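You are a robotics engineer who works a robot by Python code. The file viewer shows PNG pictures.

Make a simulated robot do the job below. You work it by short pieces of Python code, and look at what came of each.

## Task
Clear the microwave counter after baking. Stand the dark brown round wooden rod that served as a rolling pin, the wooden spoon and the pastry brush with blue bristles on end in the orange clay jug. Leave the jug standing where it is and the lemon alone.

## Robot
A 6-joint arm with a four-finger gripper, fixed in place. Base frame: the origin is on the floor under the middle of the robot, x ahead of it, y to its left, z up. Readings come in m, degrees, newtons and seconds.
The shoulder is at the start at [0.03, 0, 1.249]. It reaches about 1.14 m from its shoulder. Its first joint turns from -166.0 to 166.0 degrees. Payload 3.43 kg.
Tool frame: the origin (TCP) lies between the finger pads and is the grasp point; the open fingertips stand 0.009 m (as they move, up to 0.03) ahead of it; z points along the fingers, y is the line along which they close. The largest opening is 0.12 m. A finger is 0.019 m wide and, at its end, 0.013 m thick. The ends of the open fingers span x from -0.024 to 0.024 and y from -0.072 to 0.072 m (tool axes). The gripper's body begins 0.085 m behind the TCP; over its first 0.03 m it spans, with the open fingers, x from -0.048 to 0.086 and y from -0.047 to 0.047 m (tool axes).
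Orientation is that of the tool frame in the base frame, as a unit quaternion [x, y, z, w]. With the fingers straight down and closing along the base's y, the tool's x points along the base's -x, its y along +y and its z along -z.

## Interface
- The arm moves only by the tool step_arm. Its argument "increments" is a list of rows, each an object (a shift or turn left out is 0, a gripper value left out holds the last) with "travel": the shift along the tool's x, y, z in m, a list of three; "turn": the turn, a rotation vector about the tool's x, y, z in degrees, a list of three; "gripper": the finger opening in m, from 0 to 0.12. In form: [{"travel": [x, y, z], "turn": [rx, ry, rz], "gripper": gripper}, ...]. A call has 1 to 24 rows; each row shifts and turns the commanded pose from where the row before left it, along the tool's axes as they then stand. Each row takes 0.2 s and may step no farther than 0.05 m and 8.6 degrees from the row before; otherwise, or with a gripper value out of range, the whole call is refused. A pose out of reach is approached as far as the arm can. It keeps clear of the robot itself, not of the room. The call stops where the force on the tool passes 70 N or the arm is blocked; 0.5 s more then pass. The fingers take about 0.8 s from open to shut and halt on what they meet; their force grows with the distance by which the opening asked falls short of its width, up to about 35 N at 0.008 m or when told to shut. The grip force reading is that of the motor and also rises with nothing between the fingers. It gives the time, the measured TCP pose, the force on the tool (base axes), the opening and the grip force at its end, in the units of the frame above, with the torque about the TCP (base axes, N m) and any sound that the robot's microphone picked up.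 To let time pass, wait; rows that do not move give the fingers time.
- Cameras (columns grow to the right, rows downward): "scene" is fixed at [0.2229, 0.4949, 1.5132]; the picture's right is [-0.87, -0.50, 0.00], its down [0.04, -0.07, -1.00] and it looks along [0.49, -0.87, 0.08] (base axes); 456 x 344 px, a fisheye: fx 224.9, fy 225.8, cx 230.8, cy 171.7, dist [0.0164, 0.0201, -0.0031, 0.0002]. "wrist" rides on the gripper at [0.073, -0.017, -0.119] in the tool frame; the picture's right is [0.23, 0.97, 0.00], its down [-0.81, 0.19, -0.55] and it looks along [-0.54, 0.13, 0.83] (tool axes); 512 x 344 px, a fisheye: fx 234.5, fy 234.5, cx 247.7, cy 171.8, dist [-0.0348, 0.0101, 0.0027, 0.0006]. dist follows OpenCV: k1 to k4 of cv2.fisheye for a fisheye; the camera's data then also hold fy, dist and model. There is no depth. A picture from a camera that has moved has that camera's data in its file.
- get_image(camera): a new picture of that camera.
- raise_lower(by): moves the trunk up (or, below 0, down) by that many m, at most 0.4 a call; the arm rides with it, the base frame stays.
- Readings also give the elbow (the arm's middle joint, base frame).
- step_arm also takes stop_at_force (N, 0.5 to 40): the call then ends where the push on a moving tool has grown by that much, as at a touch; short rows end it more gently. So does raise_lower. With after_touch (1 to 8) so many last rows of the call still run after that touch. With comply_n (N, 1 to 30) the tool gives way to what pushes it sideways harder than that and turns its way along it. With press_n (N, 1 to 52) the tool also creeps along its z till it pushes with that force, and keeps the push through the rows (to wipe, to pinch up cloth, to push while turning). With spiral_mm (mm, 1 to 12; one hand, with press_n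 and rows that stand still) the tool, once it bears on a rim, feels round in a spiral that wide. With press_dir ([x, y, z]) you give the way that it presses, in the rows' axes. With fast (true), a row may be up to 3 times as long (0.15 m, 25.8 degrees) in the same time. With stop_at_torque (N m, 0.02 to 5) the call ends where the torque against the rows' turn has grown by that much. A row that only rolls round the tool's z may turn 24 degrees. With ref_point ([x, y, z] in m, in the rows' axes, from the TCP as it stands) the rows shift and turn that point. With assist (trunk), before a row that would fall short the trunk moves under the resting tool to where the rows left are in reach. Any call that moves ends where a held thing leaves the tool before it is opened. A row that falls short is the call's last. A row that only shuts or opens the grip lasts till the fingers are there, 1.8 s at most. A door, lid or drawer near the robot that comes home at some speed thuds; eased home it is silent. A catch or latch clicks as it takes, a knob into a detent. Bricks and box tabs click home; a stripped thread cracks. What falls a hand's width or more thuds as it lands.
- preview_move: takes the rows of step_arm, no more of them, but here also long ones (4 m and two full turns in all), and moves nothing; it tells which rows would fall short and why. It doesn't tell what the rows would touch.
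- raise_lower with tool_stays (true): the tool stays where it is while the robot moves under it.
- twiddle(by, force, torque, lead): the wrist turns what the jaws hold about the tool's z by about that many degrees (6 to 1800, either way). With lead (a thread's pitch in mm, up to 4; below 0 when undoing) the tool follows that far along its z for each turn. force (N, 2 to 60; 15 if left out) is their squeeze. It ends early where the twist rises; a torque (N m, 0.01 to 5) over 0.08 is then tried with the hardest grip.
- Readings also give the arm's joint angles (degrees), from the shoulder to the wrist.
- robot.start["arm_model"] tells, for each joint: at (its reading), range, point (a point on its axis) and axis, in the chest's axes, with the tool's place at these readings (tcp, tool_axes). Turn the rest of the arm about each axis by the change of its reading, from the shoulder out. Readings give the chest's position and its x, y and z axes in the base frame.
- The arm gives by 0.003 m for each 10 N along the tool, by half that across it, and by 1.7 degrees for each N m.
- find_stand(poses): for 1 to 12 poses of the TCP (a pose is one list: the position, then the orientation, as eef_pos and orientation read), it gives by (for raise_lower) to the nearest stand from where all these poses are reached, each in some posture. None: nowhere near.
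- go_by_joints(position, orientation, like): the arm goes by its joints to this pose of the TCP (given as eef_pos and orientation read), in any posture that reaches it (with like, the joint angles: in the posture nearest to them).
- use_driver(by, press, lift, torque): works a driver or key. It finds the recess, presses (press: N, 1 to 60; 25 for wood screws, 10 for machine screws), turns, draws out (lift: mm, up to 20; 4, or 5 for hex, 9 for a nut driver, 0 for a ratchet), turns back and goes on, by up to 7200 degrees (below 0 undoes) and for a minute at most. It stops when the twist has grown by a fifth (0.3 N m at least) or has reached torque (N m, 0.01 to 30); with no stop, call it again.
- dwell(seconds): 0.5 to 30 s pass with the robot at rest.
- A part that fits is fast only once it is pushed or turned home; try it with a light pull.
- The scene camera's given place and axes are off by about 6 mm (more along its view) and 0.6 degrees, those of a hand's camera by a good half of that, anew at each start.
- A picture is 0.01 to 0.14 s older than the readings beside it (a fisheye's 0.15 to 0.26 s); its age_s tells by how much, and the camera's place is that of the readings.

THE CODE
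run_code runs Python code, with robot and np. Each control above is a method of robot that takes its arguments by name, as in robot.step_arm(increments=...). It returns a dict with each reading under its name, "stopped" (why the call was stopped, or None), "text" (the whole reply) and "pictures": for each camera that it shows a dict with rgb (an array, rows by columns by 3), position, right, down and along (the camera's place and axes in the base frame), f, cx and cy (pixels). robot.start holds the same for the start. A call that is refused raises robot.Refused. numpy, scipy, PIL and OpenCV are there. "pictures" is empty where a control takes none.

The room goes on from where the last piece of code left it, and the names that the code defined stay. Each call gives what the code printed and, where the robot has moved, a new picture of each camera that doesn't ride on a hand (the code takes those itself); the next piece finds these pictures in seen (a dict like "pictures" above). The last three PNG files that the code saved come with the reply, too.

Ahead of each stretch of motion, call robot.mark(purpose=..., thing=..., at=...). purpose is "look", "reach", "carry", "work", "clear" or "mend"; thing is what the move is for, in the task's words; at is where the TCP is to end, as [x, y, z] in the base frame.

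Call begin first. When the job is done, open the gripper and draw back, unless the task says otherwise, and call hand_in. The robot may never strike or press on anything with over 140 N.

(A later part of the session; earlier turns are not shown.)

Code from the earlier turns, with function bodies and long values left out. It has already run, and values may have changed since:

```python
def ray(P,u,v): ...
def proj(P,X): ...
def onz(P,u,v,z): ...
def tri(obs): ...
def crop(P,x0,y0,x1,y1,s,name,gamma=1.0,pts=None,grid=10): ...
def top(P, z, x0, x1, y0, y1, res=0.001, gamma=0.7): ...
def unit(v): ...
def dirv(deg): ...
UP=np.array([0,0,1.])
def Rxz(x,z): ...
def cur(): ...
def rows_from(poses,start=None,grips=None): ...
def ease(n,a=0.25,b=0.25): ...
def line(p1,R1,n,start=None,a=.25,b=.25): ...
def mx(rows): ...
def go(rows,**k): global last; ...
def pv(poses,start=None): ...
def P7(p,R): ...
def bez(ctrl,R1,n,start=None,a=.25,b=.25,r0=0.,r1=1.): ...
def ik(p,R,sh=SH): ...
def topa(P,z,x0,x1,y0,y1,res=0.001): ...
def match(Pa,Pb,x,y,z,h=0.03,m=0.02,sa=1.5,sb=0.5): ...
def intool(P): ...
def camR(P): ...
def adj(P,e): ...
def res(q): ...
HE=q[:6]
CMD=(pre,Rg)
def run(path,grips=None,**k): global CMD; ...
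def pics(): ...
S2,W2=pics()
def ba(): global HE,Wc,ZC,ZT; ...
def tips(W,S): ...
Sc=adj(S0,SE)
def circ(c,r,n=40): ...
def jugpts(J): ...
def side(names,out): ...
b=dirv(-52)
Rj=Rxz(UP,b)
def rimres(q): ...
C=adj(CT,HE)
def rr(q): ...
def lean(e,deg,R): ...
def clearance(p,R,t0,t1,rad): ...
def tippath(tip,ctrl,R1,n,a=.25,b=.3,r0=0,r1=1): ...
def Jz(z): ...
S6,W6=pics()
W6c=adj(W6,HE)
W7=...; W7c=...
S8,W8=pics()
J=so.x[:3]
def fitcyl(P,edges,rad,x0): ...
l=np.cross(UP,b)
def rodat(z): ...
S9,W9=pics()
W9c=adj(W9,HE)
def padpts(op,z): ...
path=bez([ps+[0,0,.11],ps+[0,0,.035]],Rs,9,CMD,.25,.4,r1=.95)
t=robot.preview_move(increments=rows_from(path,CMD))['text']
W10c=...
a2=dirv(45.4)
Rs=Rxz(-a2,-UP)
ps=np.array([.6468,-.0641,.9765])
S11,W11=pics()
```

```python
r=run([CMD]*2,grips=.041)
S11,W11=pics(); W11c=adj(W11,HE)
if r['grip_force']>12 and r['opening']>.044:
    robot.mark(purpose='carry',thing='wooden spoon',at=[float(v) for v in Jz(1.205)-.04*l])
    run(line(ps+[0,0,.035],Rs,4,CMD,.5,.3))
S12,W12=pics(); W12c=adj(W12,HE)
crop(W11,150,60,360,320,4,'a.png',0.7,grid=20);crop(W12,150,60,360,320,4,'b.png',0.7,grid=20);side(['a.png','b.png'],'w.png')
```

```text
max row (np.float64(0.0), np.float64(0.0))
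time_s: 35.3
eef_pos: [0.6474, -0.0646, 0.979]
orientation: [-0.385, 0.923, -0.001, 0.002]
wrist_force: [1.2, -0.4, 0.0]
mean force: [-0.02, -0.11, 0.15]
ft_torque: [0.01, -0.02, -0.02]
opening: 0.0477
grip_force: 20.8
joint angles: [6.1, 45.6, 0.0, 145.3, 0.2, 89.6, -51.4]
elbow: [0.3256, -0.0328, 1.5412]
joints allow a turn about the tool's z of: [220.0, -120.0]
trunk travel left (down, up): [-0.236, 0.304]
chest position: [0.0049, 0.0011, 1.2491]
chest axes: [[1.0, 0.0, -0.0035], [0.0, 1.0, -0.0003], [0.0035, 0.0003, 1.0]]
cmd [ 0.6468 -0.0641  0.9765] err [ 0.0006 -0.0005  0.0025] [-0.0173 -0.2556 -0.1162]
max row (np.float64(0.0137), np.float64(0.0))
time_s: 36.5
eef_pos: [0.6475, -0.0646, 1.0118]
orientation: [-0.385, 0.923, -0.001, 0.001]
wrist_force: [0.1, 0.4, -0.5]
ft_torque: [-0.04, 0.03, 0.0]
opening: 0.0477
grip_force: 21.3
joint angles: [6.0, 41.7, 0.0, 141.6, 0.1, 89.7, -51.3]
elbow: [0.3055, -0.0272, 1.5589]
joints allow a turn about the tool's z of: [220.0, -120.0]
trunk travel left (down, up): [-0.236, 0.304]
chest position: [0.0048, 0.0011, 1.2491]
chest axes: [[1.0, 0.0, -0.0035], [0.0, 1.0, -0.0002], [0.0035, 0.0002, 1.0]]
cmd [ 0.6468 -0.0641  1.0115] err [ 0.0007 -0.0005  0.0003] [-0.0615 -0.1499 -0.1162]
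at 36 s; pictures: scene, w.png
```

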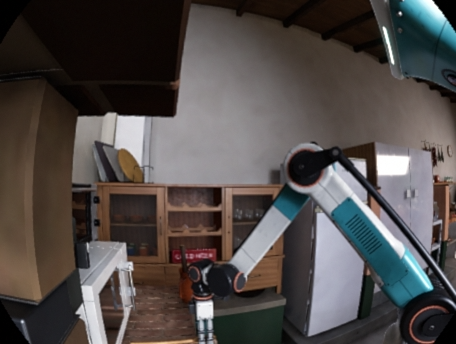

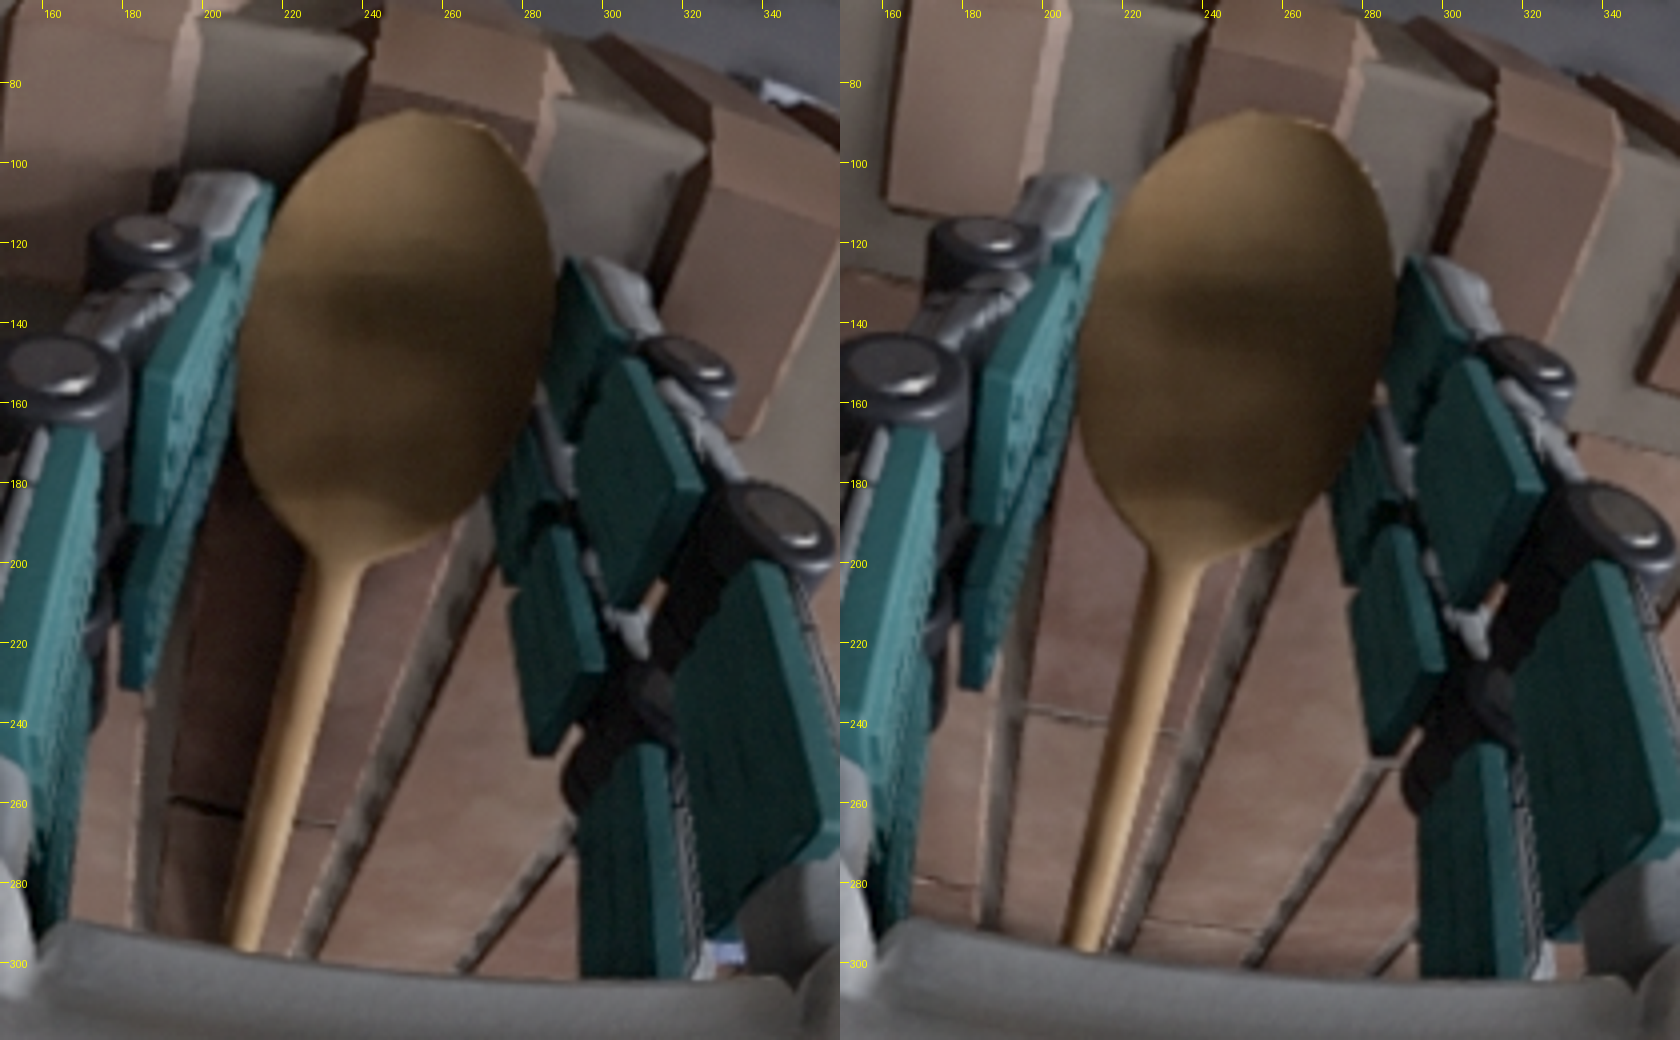

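```python
X=onz(W10c,208,284,.946); tip=Rs.inv().apply(X-ps-[0,0,.001]); print(X,tip)
for uv in[(211,292),(232,203)]:
    d=ray(C,*uv); print(C['position']+d*(.029-C['position'][2])/d[2])
tip[1]=0.003
hov=Jz(J[2]+.04)-.045*b-.022*l-Rj.apply(tip)
path=bez([ps+[0,0,.31],hov-.15*b,hov],Rj,23,CMD,.15,.25,r0=.03,r1=.97)
for p,R in path[::2]: print(p,p+R.apply(tip),*ik(p,R)[:2])
rows=rows_from(path,CMD); t=robot.preview_move(increments=rows)['text']; print(mx(rows),t)
if t.startswith('every') and min((p+R.apply(tip))[2] for p,R in path)>.975:
    run(path)
    S13,W13=pics(); W13c=adj(W13,HE); p,R=cur()
    pts=np.vstack([circ(J,.054),p+R.apply(tip),rodat(1.236)])
    crop(W13,0,0,512,344,3,'w.png',0.6,grid=20,pts=proj(W13c,pts))
    crop(S13,140,170,260,320,7,'s2.png',.7,proj(Sc,pts))
```

```text
[0.8271 0.1181 0.946 ] [-0.2563 -0.0004  0.0315]
[-0.2069  0.0034  0.029 ]
[-0.0497  0.0005  0.029 ]
[ 0.6468 -0.0641  1.0197] [0.8247 0.1205 0.9882] [  5.8  41.7 140.8   0.   90.  -51.2] [ 0.306 -0.029  1.56 ]
[ 0.6483 -0.0653  1.0618] [0.8129 0.1267 1.0096] [  3.6  37.5 136.   -6.   89.8 -52.9] [ 0.283 -0.017  1.58 ]
[ 0.6544 -0.0703  1.1204] [0.7941 0.1273 1.0301] [ -0.   32.9 129.8 -16.6  89.4 -56.3] [ 0.256 -0.001  1.599]
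[ 0.6656 -0.0796  1.1776] [0.78   0.1132 1.0496] [ -3.   29.9 124.3 -27.2  88.7 -60.5] [0.238 0.009 1.61 ]
[ 0.6824 -0.094   1.2324] [0.7724 0.0842 1.0686] [ -4.9  28.2 119.9 -37.6  87.1 -65.5] [0.226 0.016 1.616]
[ 0.7051 -0.114   1.2831] [0.7726 0.0404 1.0874] [ -5.7  27.5 116.8 -47.7  84.  -71.2] [0.221 0.018 1.619]
[ 0.7335 -0.1399  1.3279] [ 0.7817 -0.0174  1.1057] [ -5.1  27.7 114.9 -57.4  78.9 -77.2] [0.223 0.016 1.618]
[ 0.7667 -0.1718  1.3648] [ 0.7996 -0.0876  1.1229] [ -3.2  28.7 114.3 -66.6  71.7 -82.8] [0.229 0.01  1.615]
[ 0.8033 -0.2093  1.392 ] [ 0.8258 -0.1679  1.1381] [ -0.   30.6 114.9 -75.5  62.3 -87.3] [ 0.242 -0.001  1.608]
[ 0.8388 -0.2484  1.4073] [ 0.8564 -0.2492  1.1497] [  4.   33.5 116.2 -84.1  52.  -89.8] [ 0.259 -0.017  1.597]
[ 0.8615 -0.2754  1.4116] [ 0.8785 -0.3021  1.1553] [  6.9  36.  117.1 -90.   45.1 -90. ] [ 0.273 -0.031  1.586]
[ 0.8708 -0.2872  1.412 ] [ 0.8878 -0.3138  1.1557] [  7.8  37.3 116.  -90.   44.2 -90. ] [ 0.28  -0.035  1.58 ]
(np.float64(0.0296), np.float64(6.39)) every row is in reach
max row (np.float64(0.0296), np.float64(6.39))
time_s: 41.5
eef_pos: [0.8711, -0.2881, 1.4129]
orientation: [0.635, -0.312, 0.635, 0.308]
wrist_force: [0.2, -0.2, 0.1]
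ft_torque: [0.03, -0.01, -0.01]
opening: 0.0477
grip_force: 21.5
joint angles: [8.0, 36.4, 0.0, 115.7, -90.0, 44.1, -89.6]
elbow: [0.2768, -0.037, 1.5826]
joints allow a turn about the tool's z of: [260.0, -80.0]
trunk travel left (down, up): [-0.236, 0.304]
chest position: [0.0038, 0.0007, 1.2477]
chest axes: [[1.0, 0.0, -0.0038], [0.0, 1.0, 0.0001], [0.0038, -0.0001, 1.0]]
cmd [ 0.8708 -0.2872  1.412 ] err [ 0.0003 -0.0009  0.0009] [ 0.2915 -0.1422 -0.0422]
at 41 s; pictures: scene, w.png, s2.png
```

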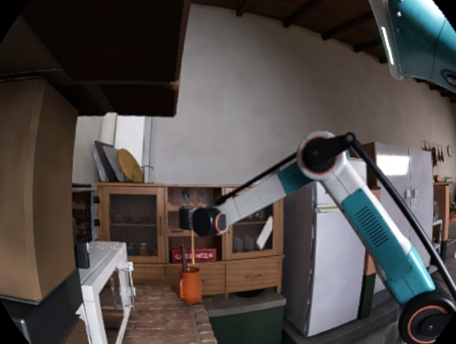

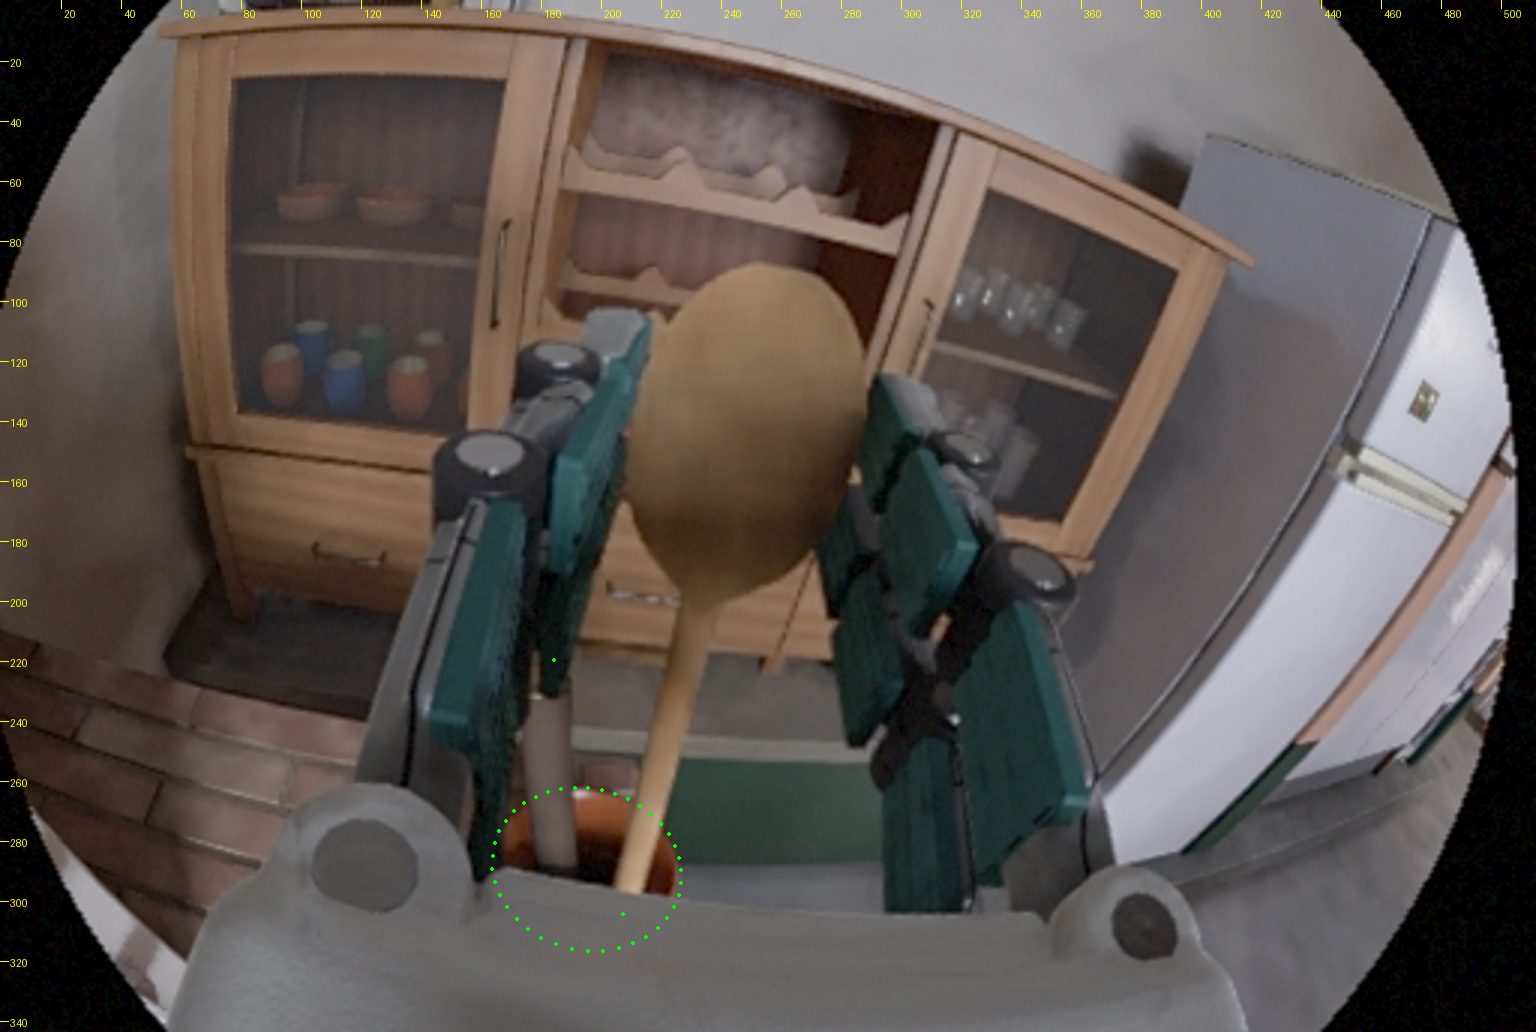

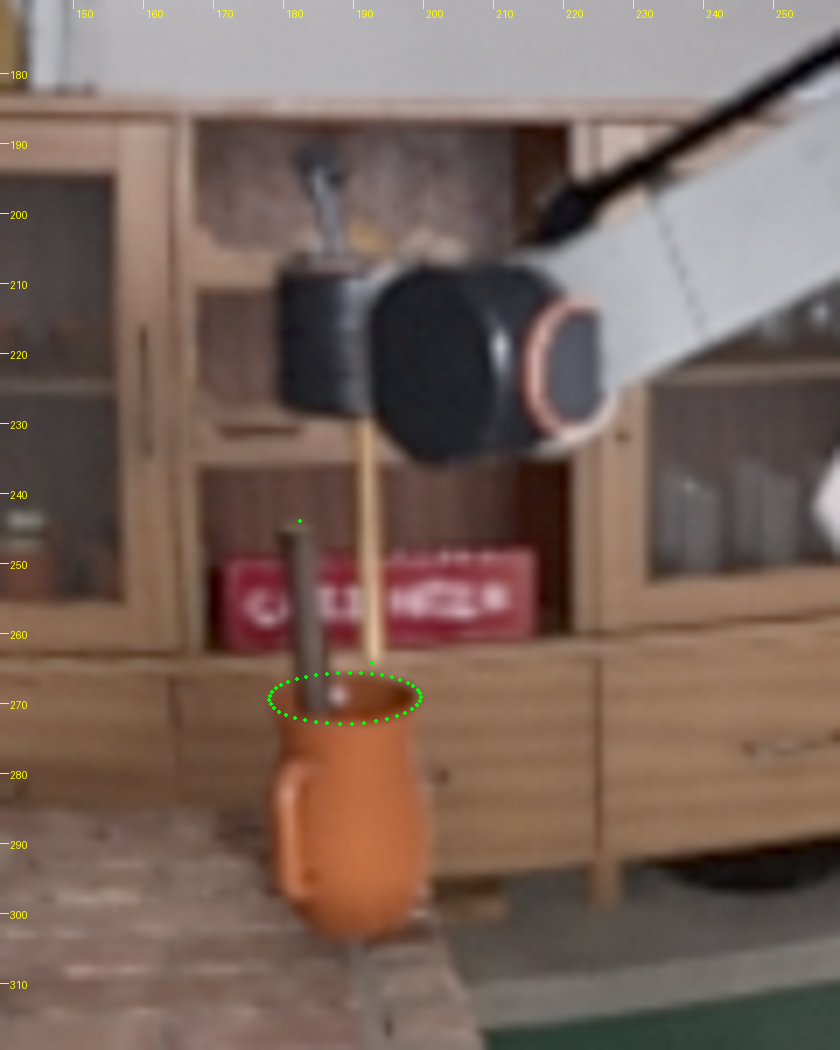

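```python
e2=unit(b*1.0-l*0.9); Rsp=lean(e2,7.5,Rj)
path=tippath(tip,[Jz(1.16)+.012*b-.022*l,Jz(1.145)+.008*b-.023*l,Jz(1.10)+.006*b-.022*l,Jz(.958)+.0*b-.017*l],Rsp,15,r0=.1,r1=.9)
RODP=np.array([rodat(z) for z in np.linspace(.946,1.236,100)])
def dist(A,B): return np.linalg.norm(A[:,None]-B[None],axis=2).min()
def fingerpts(op): return np.array([[x,s*(op/2+t),z] for x in(-.026,0,.026) for s in(-1,1) for t,z in[(0,.03),(.013,.03),(.015,.02),(.02,.008),(.02,-.02),(.03,-.06)]])
cl=[(clearance(p,R,tip,[-.04,0,.027],.0065),round(dist(p+R.apply(np.linspace(tip,[-.04,0,.027],60)),RODP)-.0205,4),round(dist(p+R.apply(fingerpts(.06)),RODP)-.014,4)) for p,R in path]; print(np.array(cl).T)
t=robot.preview_move(increments=rows_from(path,CMD))['text'];print(t)
if t.startswith('every') and np.min(cl)>.002:
    r=run(path)
    if not r['stopped'] and np.linalg.norm(r['wrist_force'])<2:
        run(line(CMD[0]-[0,0,.016],Rsp,8,CMD,0,0),stop_at_force=1.5)
    S14,W14=pics(); W14c=adj(W14,HE); p,R=cur(); print('tip',p+R.apply(tip))
    crop(W14,0,0,512,344,3,'w.png',0.6,grid=20,pts=proj(W14c,circ(J,.054)))
```

```text
[[0.0381 0.0401 0.043  0.0363 0.0243 0.0189 0.0151 0.0148 0.0143 0.0132
  0.0118 0.01   0.0094 0.009  0.0088]
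 [0.0664 0.0583 0.0465 0.0345 0.0292 0.0259 0.023  0.0201 0.0173 0.0145
  0.0116 0.0092 0.0074 0.0063 0.0058]
 [0.1594 0.155  0.1473 0.1307 0.1102 0.0903 0.071  0.0524 0.0354 0.0223
  0.017  0.0145 0.0127 0.0115 0.011 ]]
every row is in reach
max row (np.float64(0.0221), np.float64(0.82))
time_s: 44.7
eef_pos: [0.901, -0.3541, 1.2161]
orientation: [0.653, -0.352, 0.617, 0.263]
wrist_force: [-0.6, 0.0, -0.8]
ft_torque: [-0.03, 0.01, 0.02]
opening: 0.0477
grip_force: 21.4
joint angles: [12.9, 54.5, 0.0, 129.7, -81.1, 38.9, -91.6]
elbow: [0.358, -0.0773, 1.4925]
joints allow a turn about the tool's z of: [260.0, -80.0]
trunk travel left (down, up): [-0.236, 0.304]
chest position: [0.0058, -0.0004, 1.2485]
chest axes: [[1.0, 0.0, -0.0042], [0.0, 1.0, 0.0005], [0.0042, -0.0005, 1.0]]
cmd [ 0.9001 -0.3531  1.2154] err [ 0.0009 -0.001   0.0007] [ 0.2824 -0.0394  0.3213]
max row (np.float64(0.002), np.float64(0.0))
time_s: 46.5
eef_pos: [0.9002, -0.3544, 1.2074]
orientation: [0.653, -0.352, 0.617, 0.264]
wrist_force: [0.3, -0.4, 0.1]
ft_torque: [-0.02, 0.01, 0.0]
opening: 0.0477
grip_force: 21.6
joint angles: [12.9, 55.4, 0.0, 130.6, -81.1, 38.9, -91.6]
elbow: [0.3632, -0.0778, 1.482]
joints allow a turn about the tool's z of: [260.0, -80.0]
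trunk travel left (down, up): [-0.236, 0.304]
chest position: [0.0057, -0.0003, 1.2485]
chest axes: [[1.0, 0.0, -0.0042], [0.0, 1.0, 0.0004], [0.0042, -0.0004, 1.0]]
stopped in row 6: the force on the tool changed by as much as was asked; the commanded pose now lies on the row's line, as far along as the tool got
cmd [ 0.9002 -0.3544  1.2074] err [0. 0. 0.] [0. 0. 0.]
tip [ 0.9195 -0.3465  0.95  ]
at 46 s; pictures: scene, w.png
```

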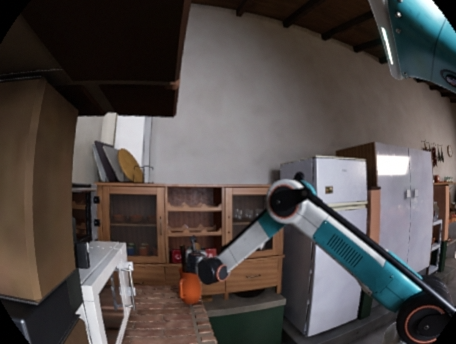

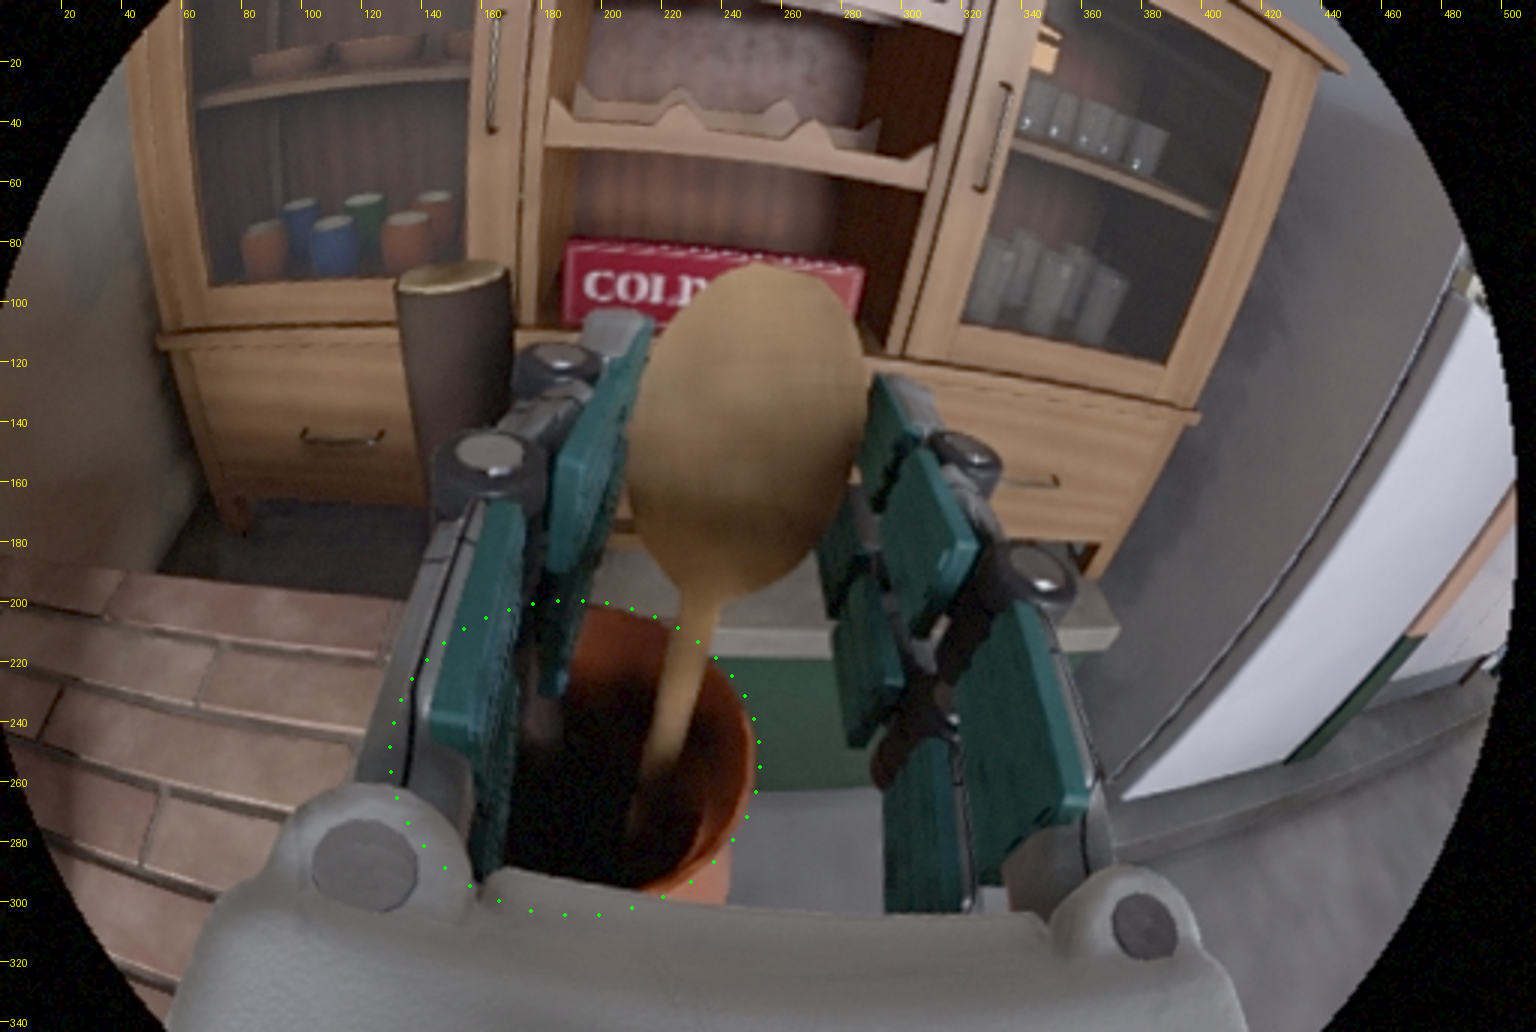

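```python
back=CMD[0]-0.085*b
robot.mark(purpose='clear',thing='wooden spoon',at=[float(v) for v in back])
run([CMD]*3+line(back,Rsp,5,CMD,.5,.3),grips=[.054,.062,.062,.062,.062,.062,.062,.062])
S15,W15=pics(); W15c=adj(W15,HE)
crop(W15,0,0,512,344,3,'w.png',0.6,grid=20,pts=proj(W15c,circ(J,.054)))
```

```text
max row (np.float64(0.0259), np.float64(0.1))
time_s: 48.8
eef_pos: [0.8477, -0.286, 1.2079]
orientation: [0.65, -0.352, 0.618, 0.268]
wrist_force: [0.2, 0.0, 0.4]
ft_torque: [0.01, -0.01, 0.0]
opening: 0.0622
grip_force: 0.1
joint angles: [8.2, 49.3, 0.0, 138.3, -82.5, 44.0, -90.2]
elbow: [0.3433, -0.0451, 1.5209]
joints allow a turn about the tool's z of: [260.0, -80.0]
trunk travel left (down, up): [-0.236, 0.304]
chest position: [0.0045, 0.0002, 1.2486]
chest axes: [[1.0, -0.0001, -0.0038], [0.0001, 1.0, -0.0001], [0.0038, 0.0001, 1.0]]
cmd [ 0.8479 -0.2874  1.2074] err [-0.0002  0.0014  0.0005] [-0.2228 -0.1243 -0.1226]
at 49 s; pictures: scene, w.png
```

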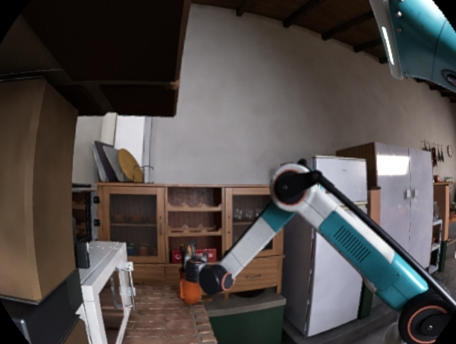

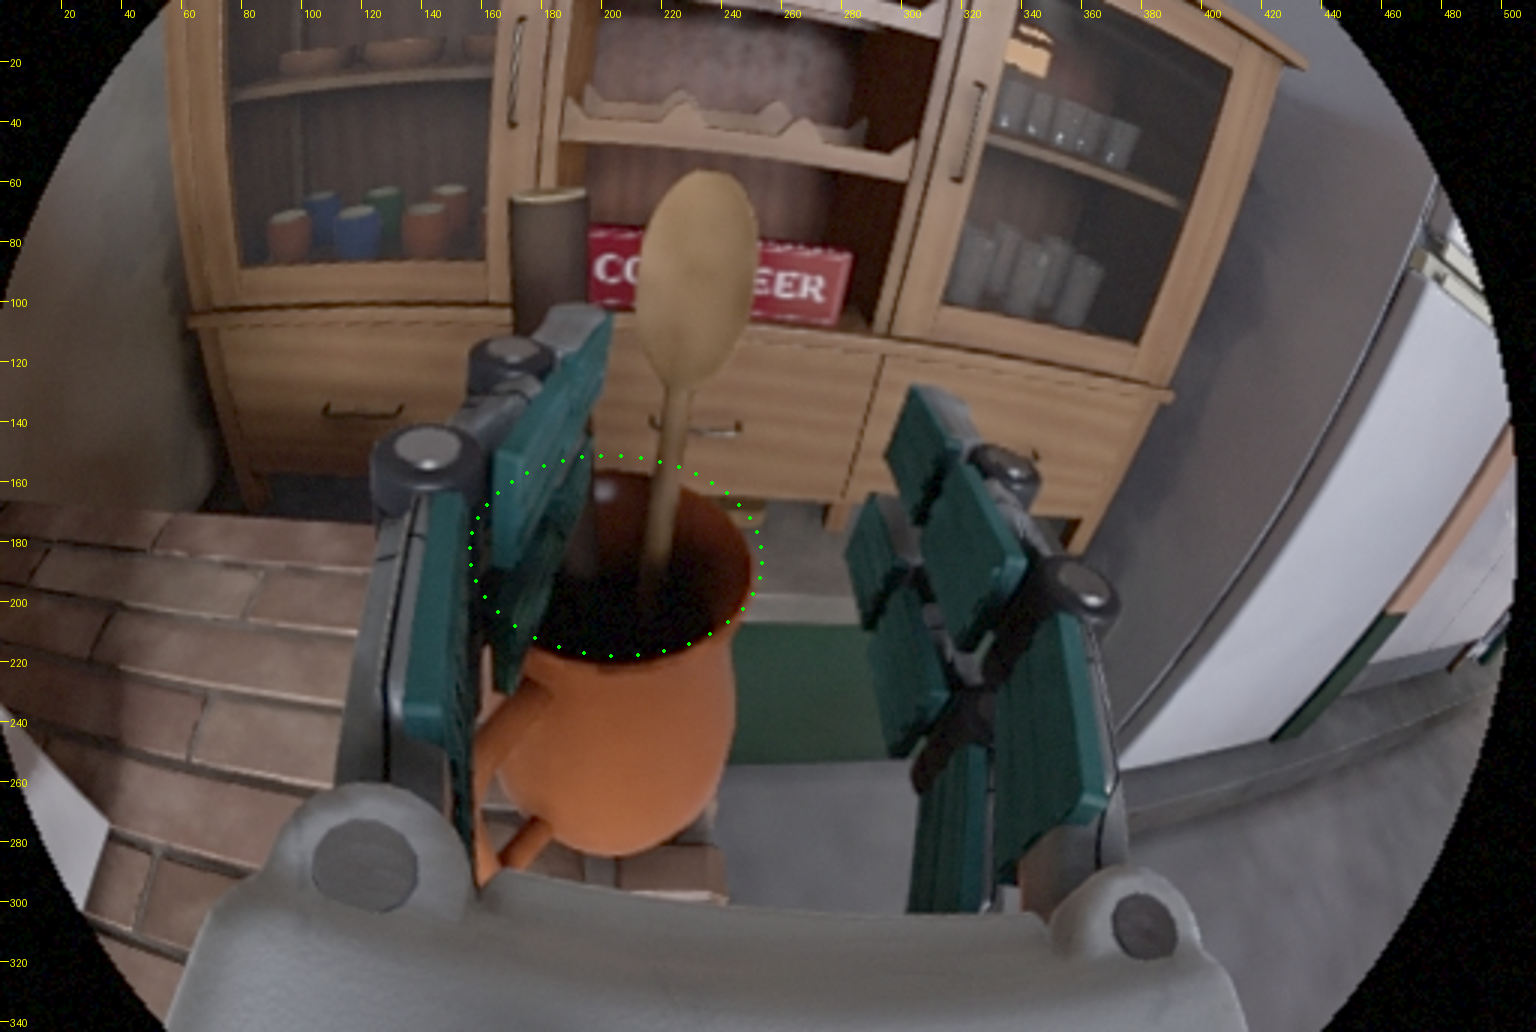

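```python
S15,W15=pics(); W15c=adj(W15,HE)
crop(W15,130,40,300,300,4,'s2.png',0.5,grid=20,pts=proj(W15c,circ(J,.054)))
print('mw corner',tri([(Wc[0],214,244),(W7c,32.5,220.5),(W9c,81,173.5),(W10c,44,249.5)]))
print('mw door',tri([(Wc[0],254.5,240.5),(W9c,118,238.5)]))
nn=dirv(44.6)
a3=dirv(126.5); Rb=Rxz(-a3,-UP); pb=np.array([.6313,.2172,.9772])-.023*a3
pre3=pb+[0,0,.05]
path=bez([CMD[0]-.14*b,pre3+[0,0,.10],pre3],Rb,19,CMD,.15,.3,r1=.93)
rows=rows_from(path,CMD); t=robot.preview_move(increments=rows)['text']; print(mx(rows),t)
for p,R in path[::2]: k=ik(p,R); print(p,*k,round(k[2]@nn,3),round(k[1]@nn,3))
if t.startswith('every') and mx(rows)[1]<8.6 and max(ik(p,R)[2]@nn for p,R in path)<.61:
    robot.mark(purpose='reach',thing='pastry brush with blue bristles',at=[float(v) for v in pb])
    run(path,grips=.062)
    S16,W16=pics(); W16c=adj(W16,HE)
    crop(W16,0,0,512,344,3,'w.png',0.7,grid=20)
    top(W16c,.952,0.47,0.73,0.12,0.42,.0003).save('w2.png')
```

```text
mw corner (array([ 1.0774, -0.0769,  0.96  ]), [array([0. , 0.5]), array([-0.6, -0.4]), array([ 0.7, -0.1]), array([ 0.5, -0. ])])
mw door (array([0.9933, 0.0518, 0.9802]), [array([-0.1, -0. ]), array([-0. ,  0.1])])
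(np.float64(0.0374), np.float64(5.86)) every row is in reach
[ 0.841  -0.2781  1.2072] [  7.6  48.5 138.3 -79.5  44.6 -92.6] [ 0.339 -0.042  1.525] [ 0.692 -0.089  1.238] 0.43 0.212
[ 0.8091 -0.2251  1.2026] [   3.8   42.   137.9  -67.4   49.9 -100.3] [ 0.308 -0.02   1.559] [ 0.664 -0.043  1.274] 0.443 0.205
[ 0.7769 -0.1584  1.1921] [  -0.8   36.3  135.9  -55.1   57.4 -106.2] [0.276 0.002 1.585] [0.643 0.007 1.309] 0.463 0.198
[ 0.7481 -0.0908  1.1781] [  -5.1   32.7  133.4  -44.1   64.9 -109.4] [0.254 0.019 1.6  ] [0.632 0.053 1.336] 0.487 0.194
[ 0.7216 -0.023   1.1607] [  -8.9   31.2  131.2  -33.7   72.  -110.9] [0.243 0.032 1.606] [0.627 0.092 1.353] 0.511 0.195
[0.6969 0.0444 1.1393] [ -12.1   31.6  129.9  -23.4   78.3 -111.2] [0.243 0.044 1.604] [0.629 0.127 1.358] 0.537 0.204
[0.674  0.1103 1.1123] [ -14.6   33.9  130.1  -13.    84.  -110.8] [0.255 0.057 1.595] [0.636 0.156 1.348] 0.562 0.222
[0.655  0.1673 1.0778] [ -16.3   38.   132.1   -3.1   88.6 -110.1] [0.276 0.071 1.578] [0.646 0.178 1.32 ] 0.585 0.246
[0.6462 0.1949 1.0447] [ -17.7   41.6  135.3    0.    90.  -108.8] [0.294 0.083 1.561] [0.646 0.195 1.288] 0.597 0.268
[0.645  0.1987 1.0272] [ -18.    43.4  137.2    0.    90.  -108.5] [0.302 0.087 1.552] [0.645 0.199 1.27 ] 0.599 0.276
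max row (np.float64(0.0374), np.float64(5.86))
time_s: 53.8
eef_pos: [0.6484, 0.1991, 1.0269]
orientation: [0.893, -0.451, 0.004, 0.0]
wrist_force: [0.7, 0.9, -0.5]
ft_torque: [0.01, 0.02, 0.0]
opening: 0.0622
grip_force: 0.1
joint angles: [-18.0, 42.7, 0.0, 137.3, -0.3, 89.4, -108.4]
elbow: [0.2992, 0.087, 1.5549]
joints allow a turn about the tool's z of: [280.0, -60.0]
trunk travel left (down, up): [-0.236, 0.304]
chest position: [0.0034, 0.0016, 1.2475]
chest axes: [[1.0, 0.0, -0.0034], [0.0, 1.0, -0.0016], [0.0034, 0.0016, 1.0]]
cmd [0.645  0.1987 1.0272] err [ 0.0034  0.0004 -0.0003] [-0.2062 -0.4091 -0.0911]
at 54 s; pictures: scene, s2.png, w.png, w2.png
```

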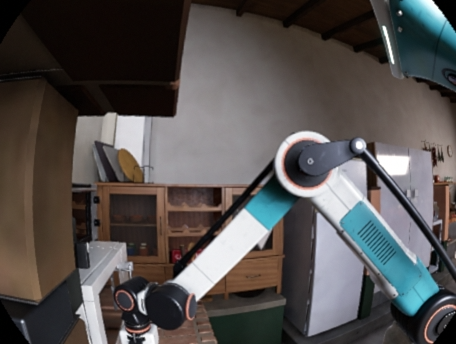

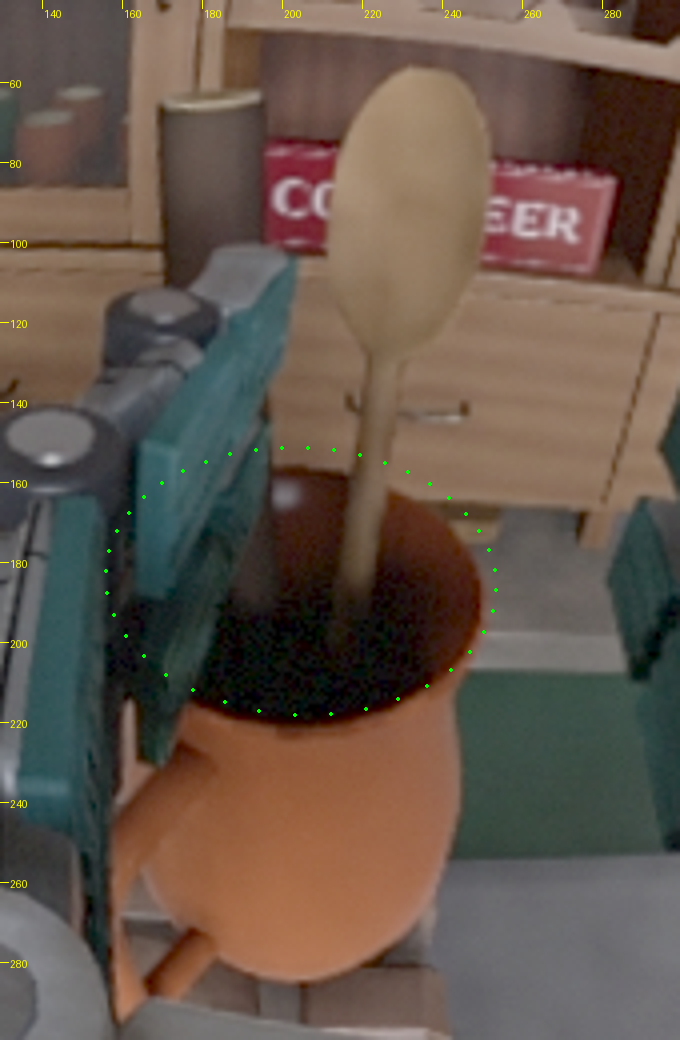

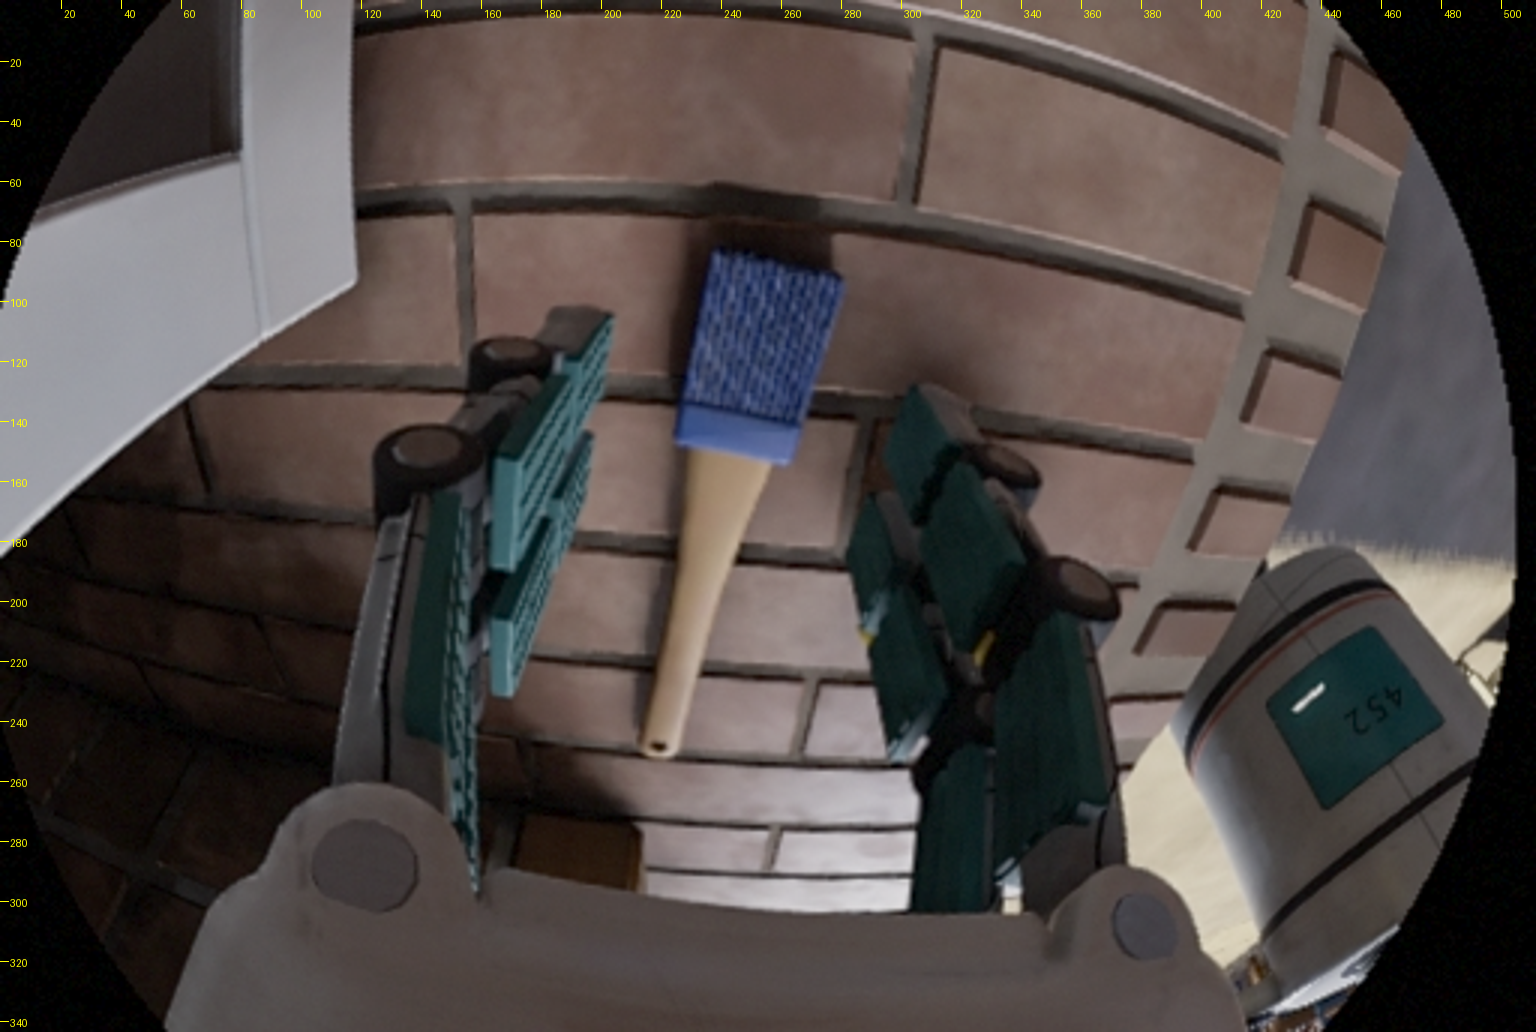

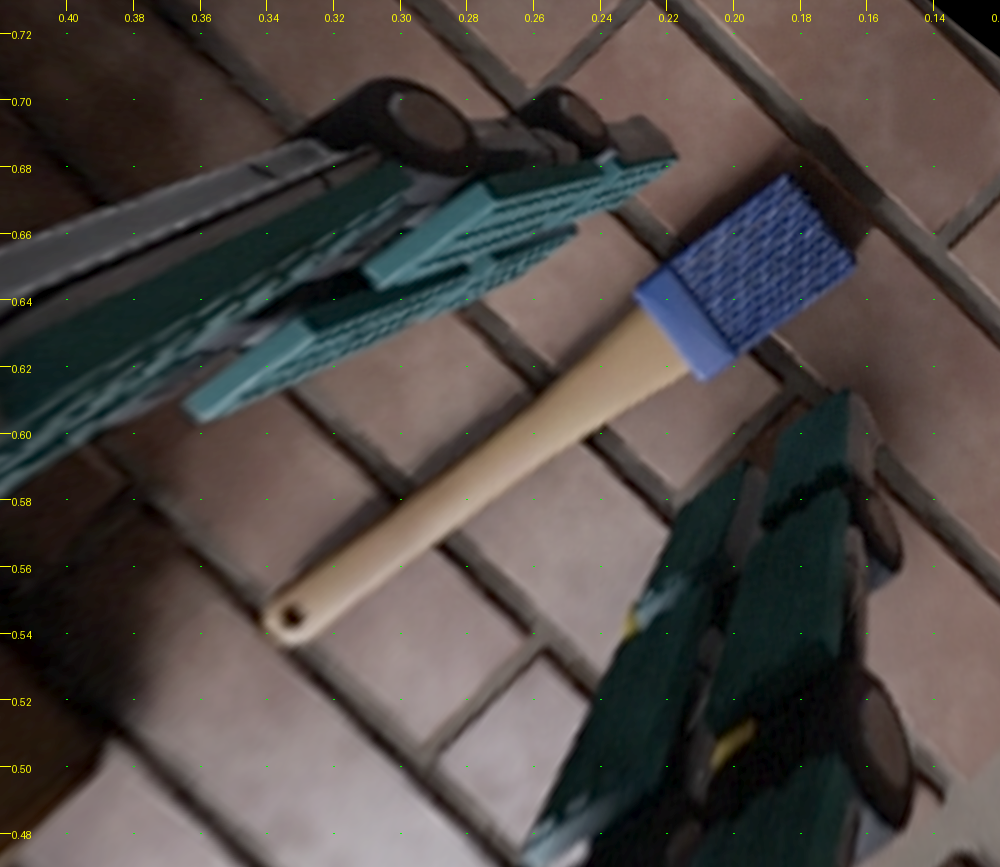

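```python
def toolpt(u,v,z): d=ray(C,u,v); return C['position']+d*(z-C['position'][2])/d[2]
fb=toolpt(243.2,150.7,1.0272-.952); ho=toolpt(219,248,1.0272-.951); bt=toolpt(259,86.5,1.0272-.952); print(fb,ho,bt)
pb=pb+Rb.apply([fb[0]+.0235,(fb[1]+bt[1])/2,0]); pb[2]=.9766; print(pb)
r=run(line(pb,Rb,6,CMD,.25,.7),grips=.05)
if not r['stopped'] and r['wrist_force'][2]<4:
    run([CMD]*2,grips=.025)
S17,W17=pics(); W17c=adj(W17,HE)
crop(W17,130,40,400,320,4,'w.png',0.6,grid=20)
print('rod top',tri([(W6c,263,35.5),(Sc,181.7,245),(W14c,150.5,92),(W15c,182.3,64)]))
```

```text
[-0.028   0.0035  0.0752] [-0.1708  0.0048  0.0762] [0.0311 0.0023 0.0752]
[0.64   0.2006 0.9766]
max row (np.float64(0.0148), np.float64(0.0))
time_s: 55.3
eef_pos: [0.6427, 0.2023, 0.9761]
orientation: [0.893, -0.451, 0.005, 0.001]
wrist_force: [0.5, 0.3, -0.6]
ft_torque: [0.01, -0.03, -0.04]
opening: 0.0499
grip_force: 0.1
joint angles: [-18.3, 47.8, 0.0, 143.0, -0.4, 89.5, -108.1]
elbow: [0.322, 0.0982, 1.5267]
joints allow a turn about the tool's z of: [280.0, -60.0]
trunk travel left (down, up): [-0.236, 0.304]
chest position: [0.0035, 0.0016, 1.2475]
chest axes: [[1.0, 0.0, -0.0035], [0.0, 1.0, -0.0016], [0.0035, 0.0016, 1.0]]
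cmd [0.64   0.2006 0.9766] err [ 0.0027  0.0017 -0.0005] [-0.3601 -0.4599 -0.0911]
max row (np.float64(0.0), np.float64(0.0))
time_s: 56.3
eef_pos: [0.6426, 0.2023, 0.9761]
orientation: [0.893, -0.451, 0.0, -0.001]
wrist_force: [0.1, 0.1, 0.0]
mean force: [0.05, -0.01, 0.4]
ft_torque: [0.0, 0.01, -0.01]
opening: 0.0361
grip_force: 35.1
joint angles: [-18.2, 47.9, 0.0, 142.9, 0.0, 89.7, -108.3]
elbow: [0.32, 0.0957, 1.5263]
joints allow a turn about the tool's z of: [280.0, -60.0]
trunk travel left (down, up): [-0.236, 0.304]
chest position: [0.0035, 0.0016, 1.2475]
chest axes: [[1.0, 0.0, -0.0035], [0.0, 1.0, -0.0016], [0.0035, 0.0016, 1.0]]
cmd [0.64   0.2006 0.9766] err [ 0.0026  0.0017 -0.0005] [ 0.1023 -0.0516 -0.0911]
rod top (array([ 0.9755, -0.3376,  1.2343]), [array([-1.3,  0.8]), array([ 0.1, -0. ]), array([-1.9,  1.5]), array([ 1.5, -1.8])])
at 56 s; pictures: scene, w.png
```

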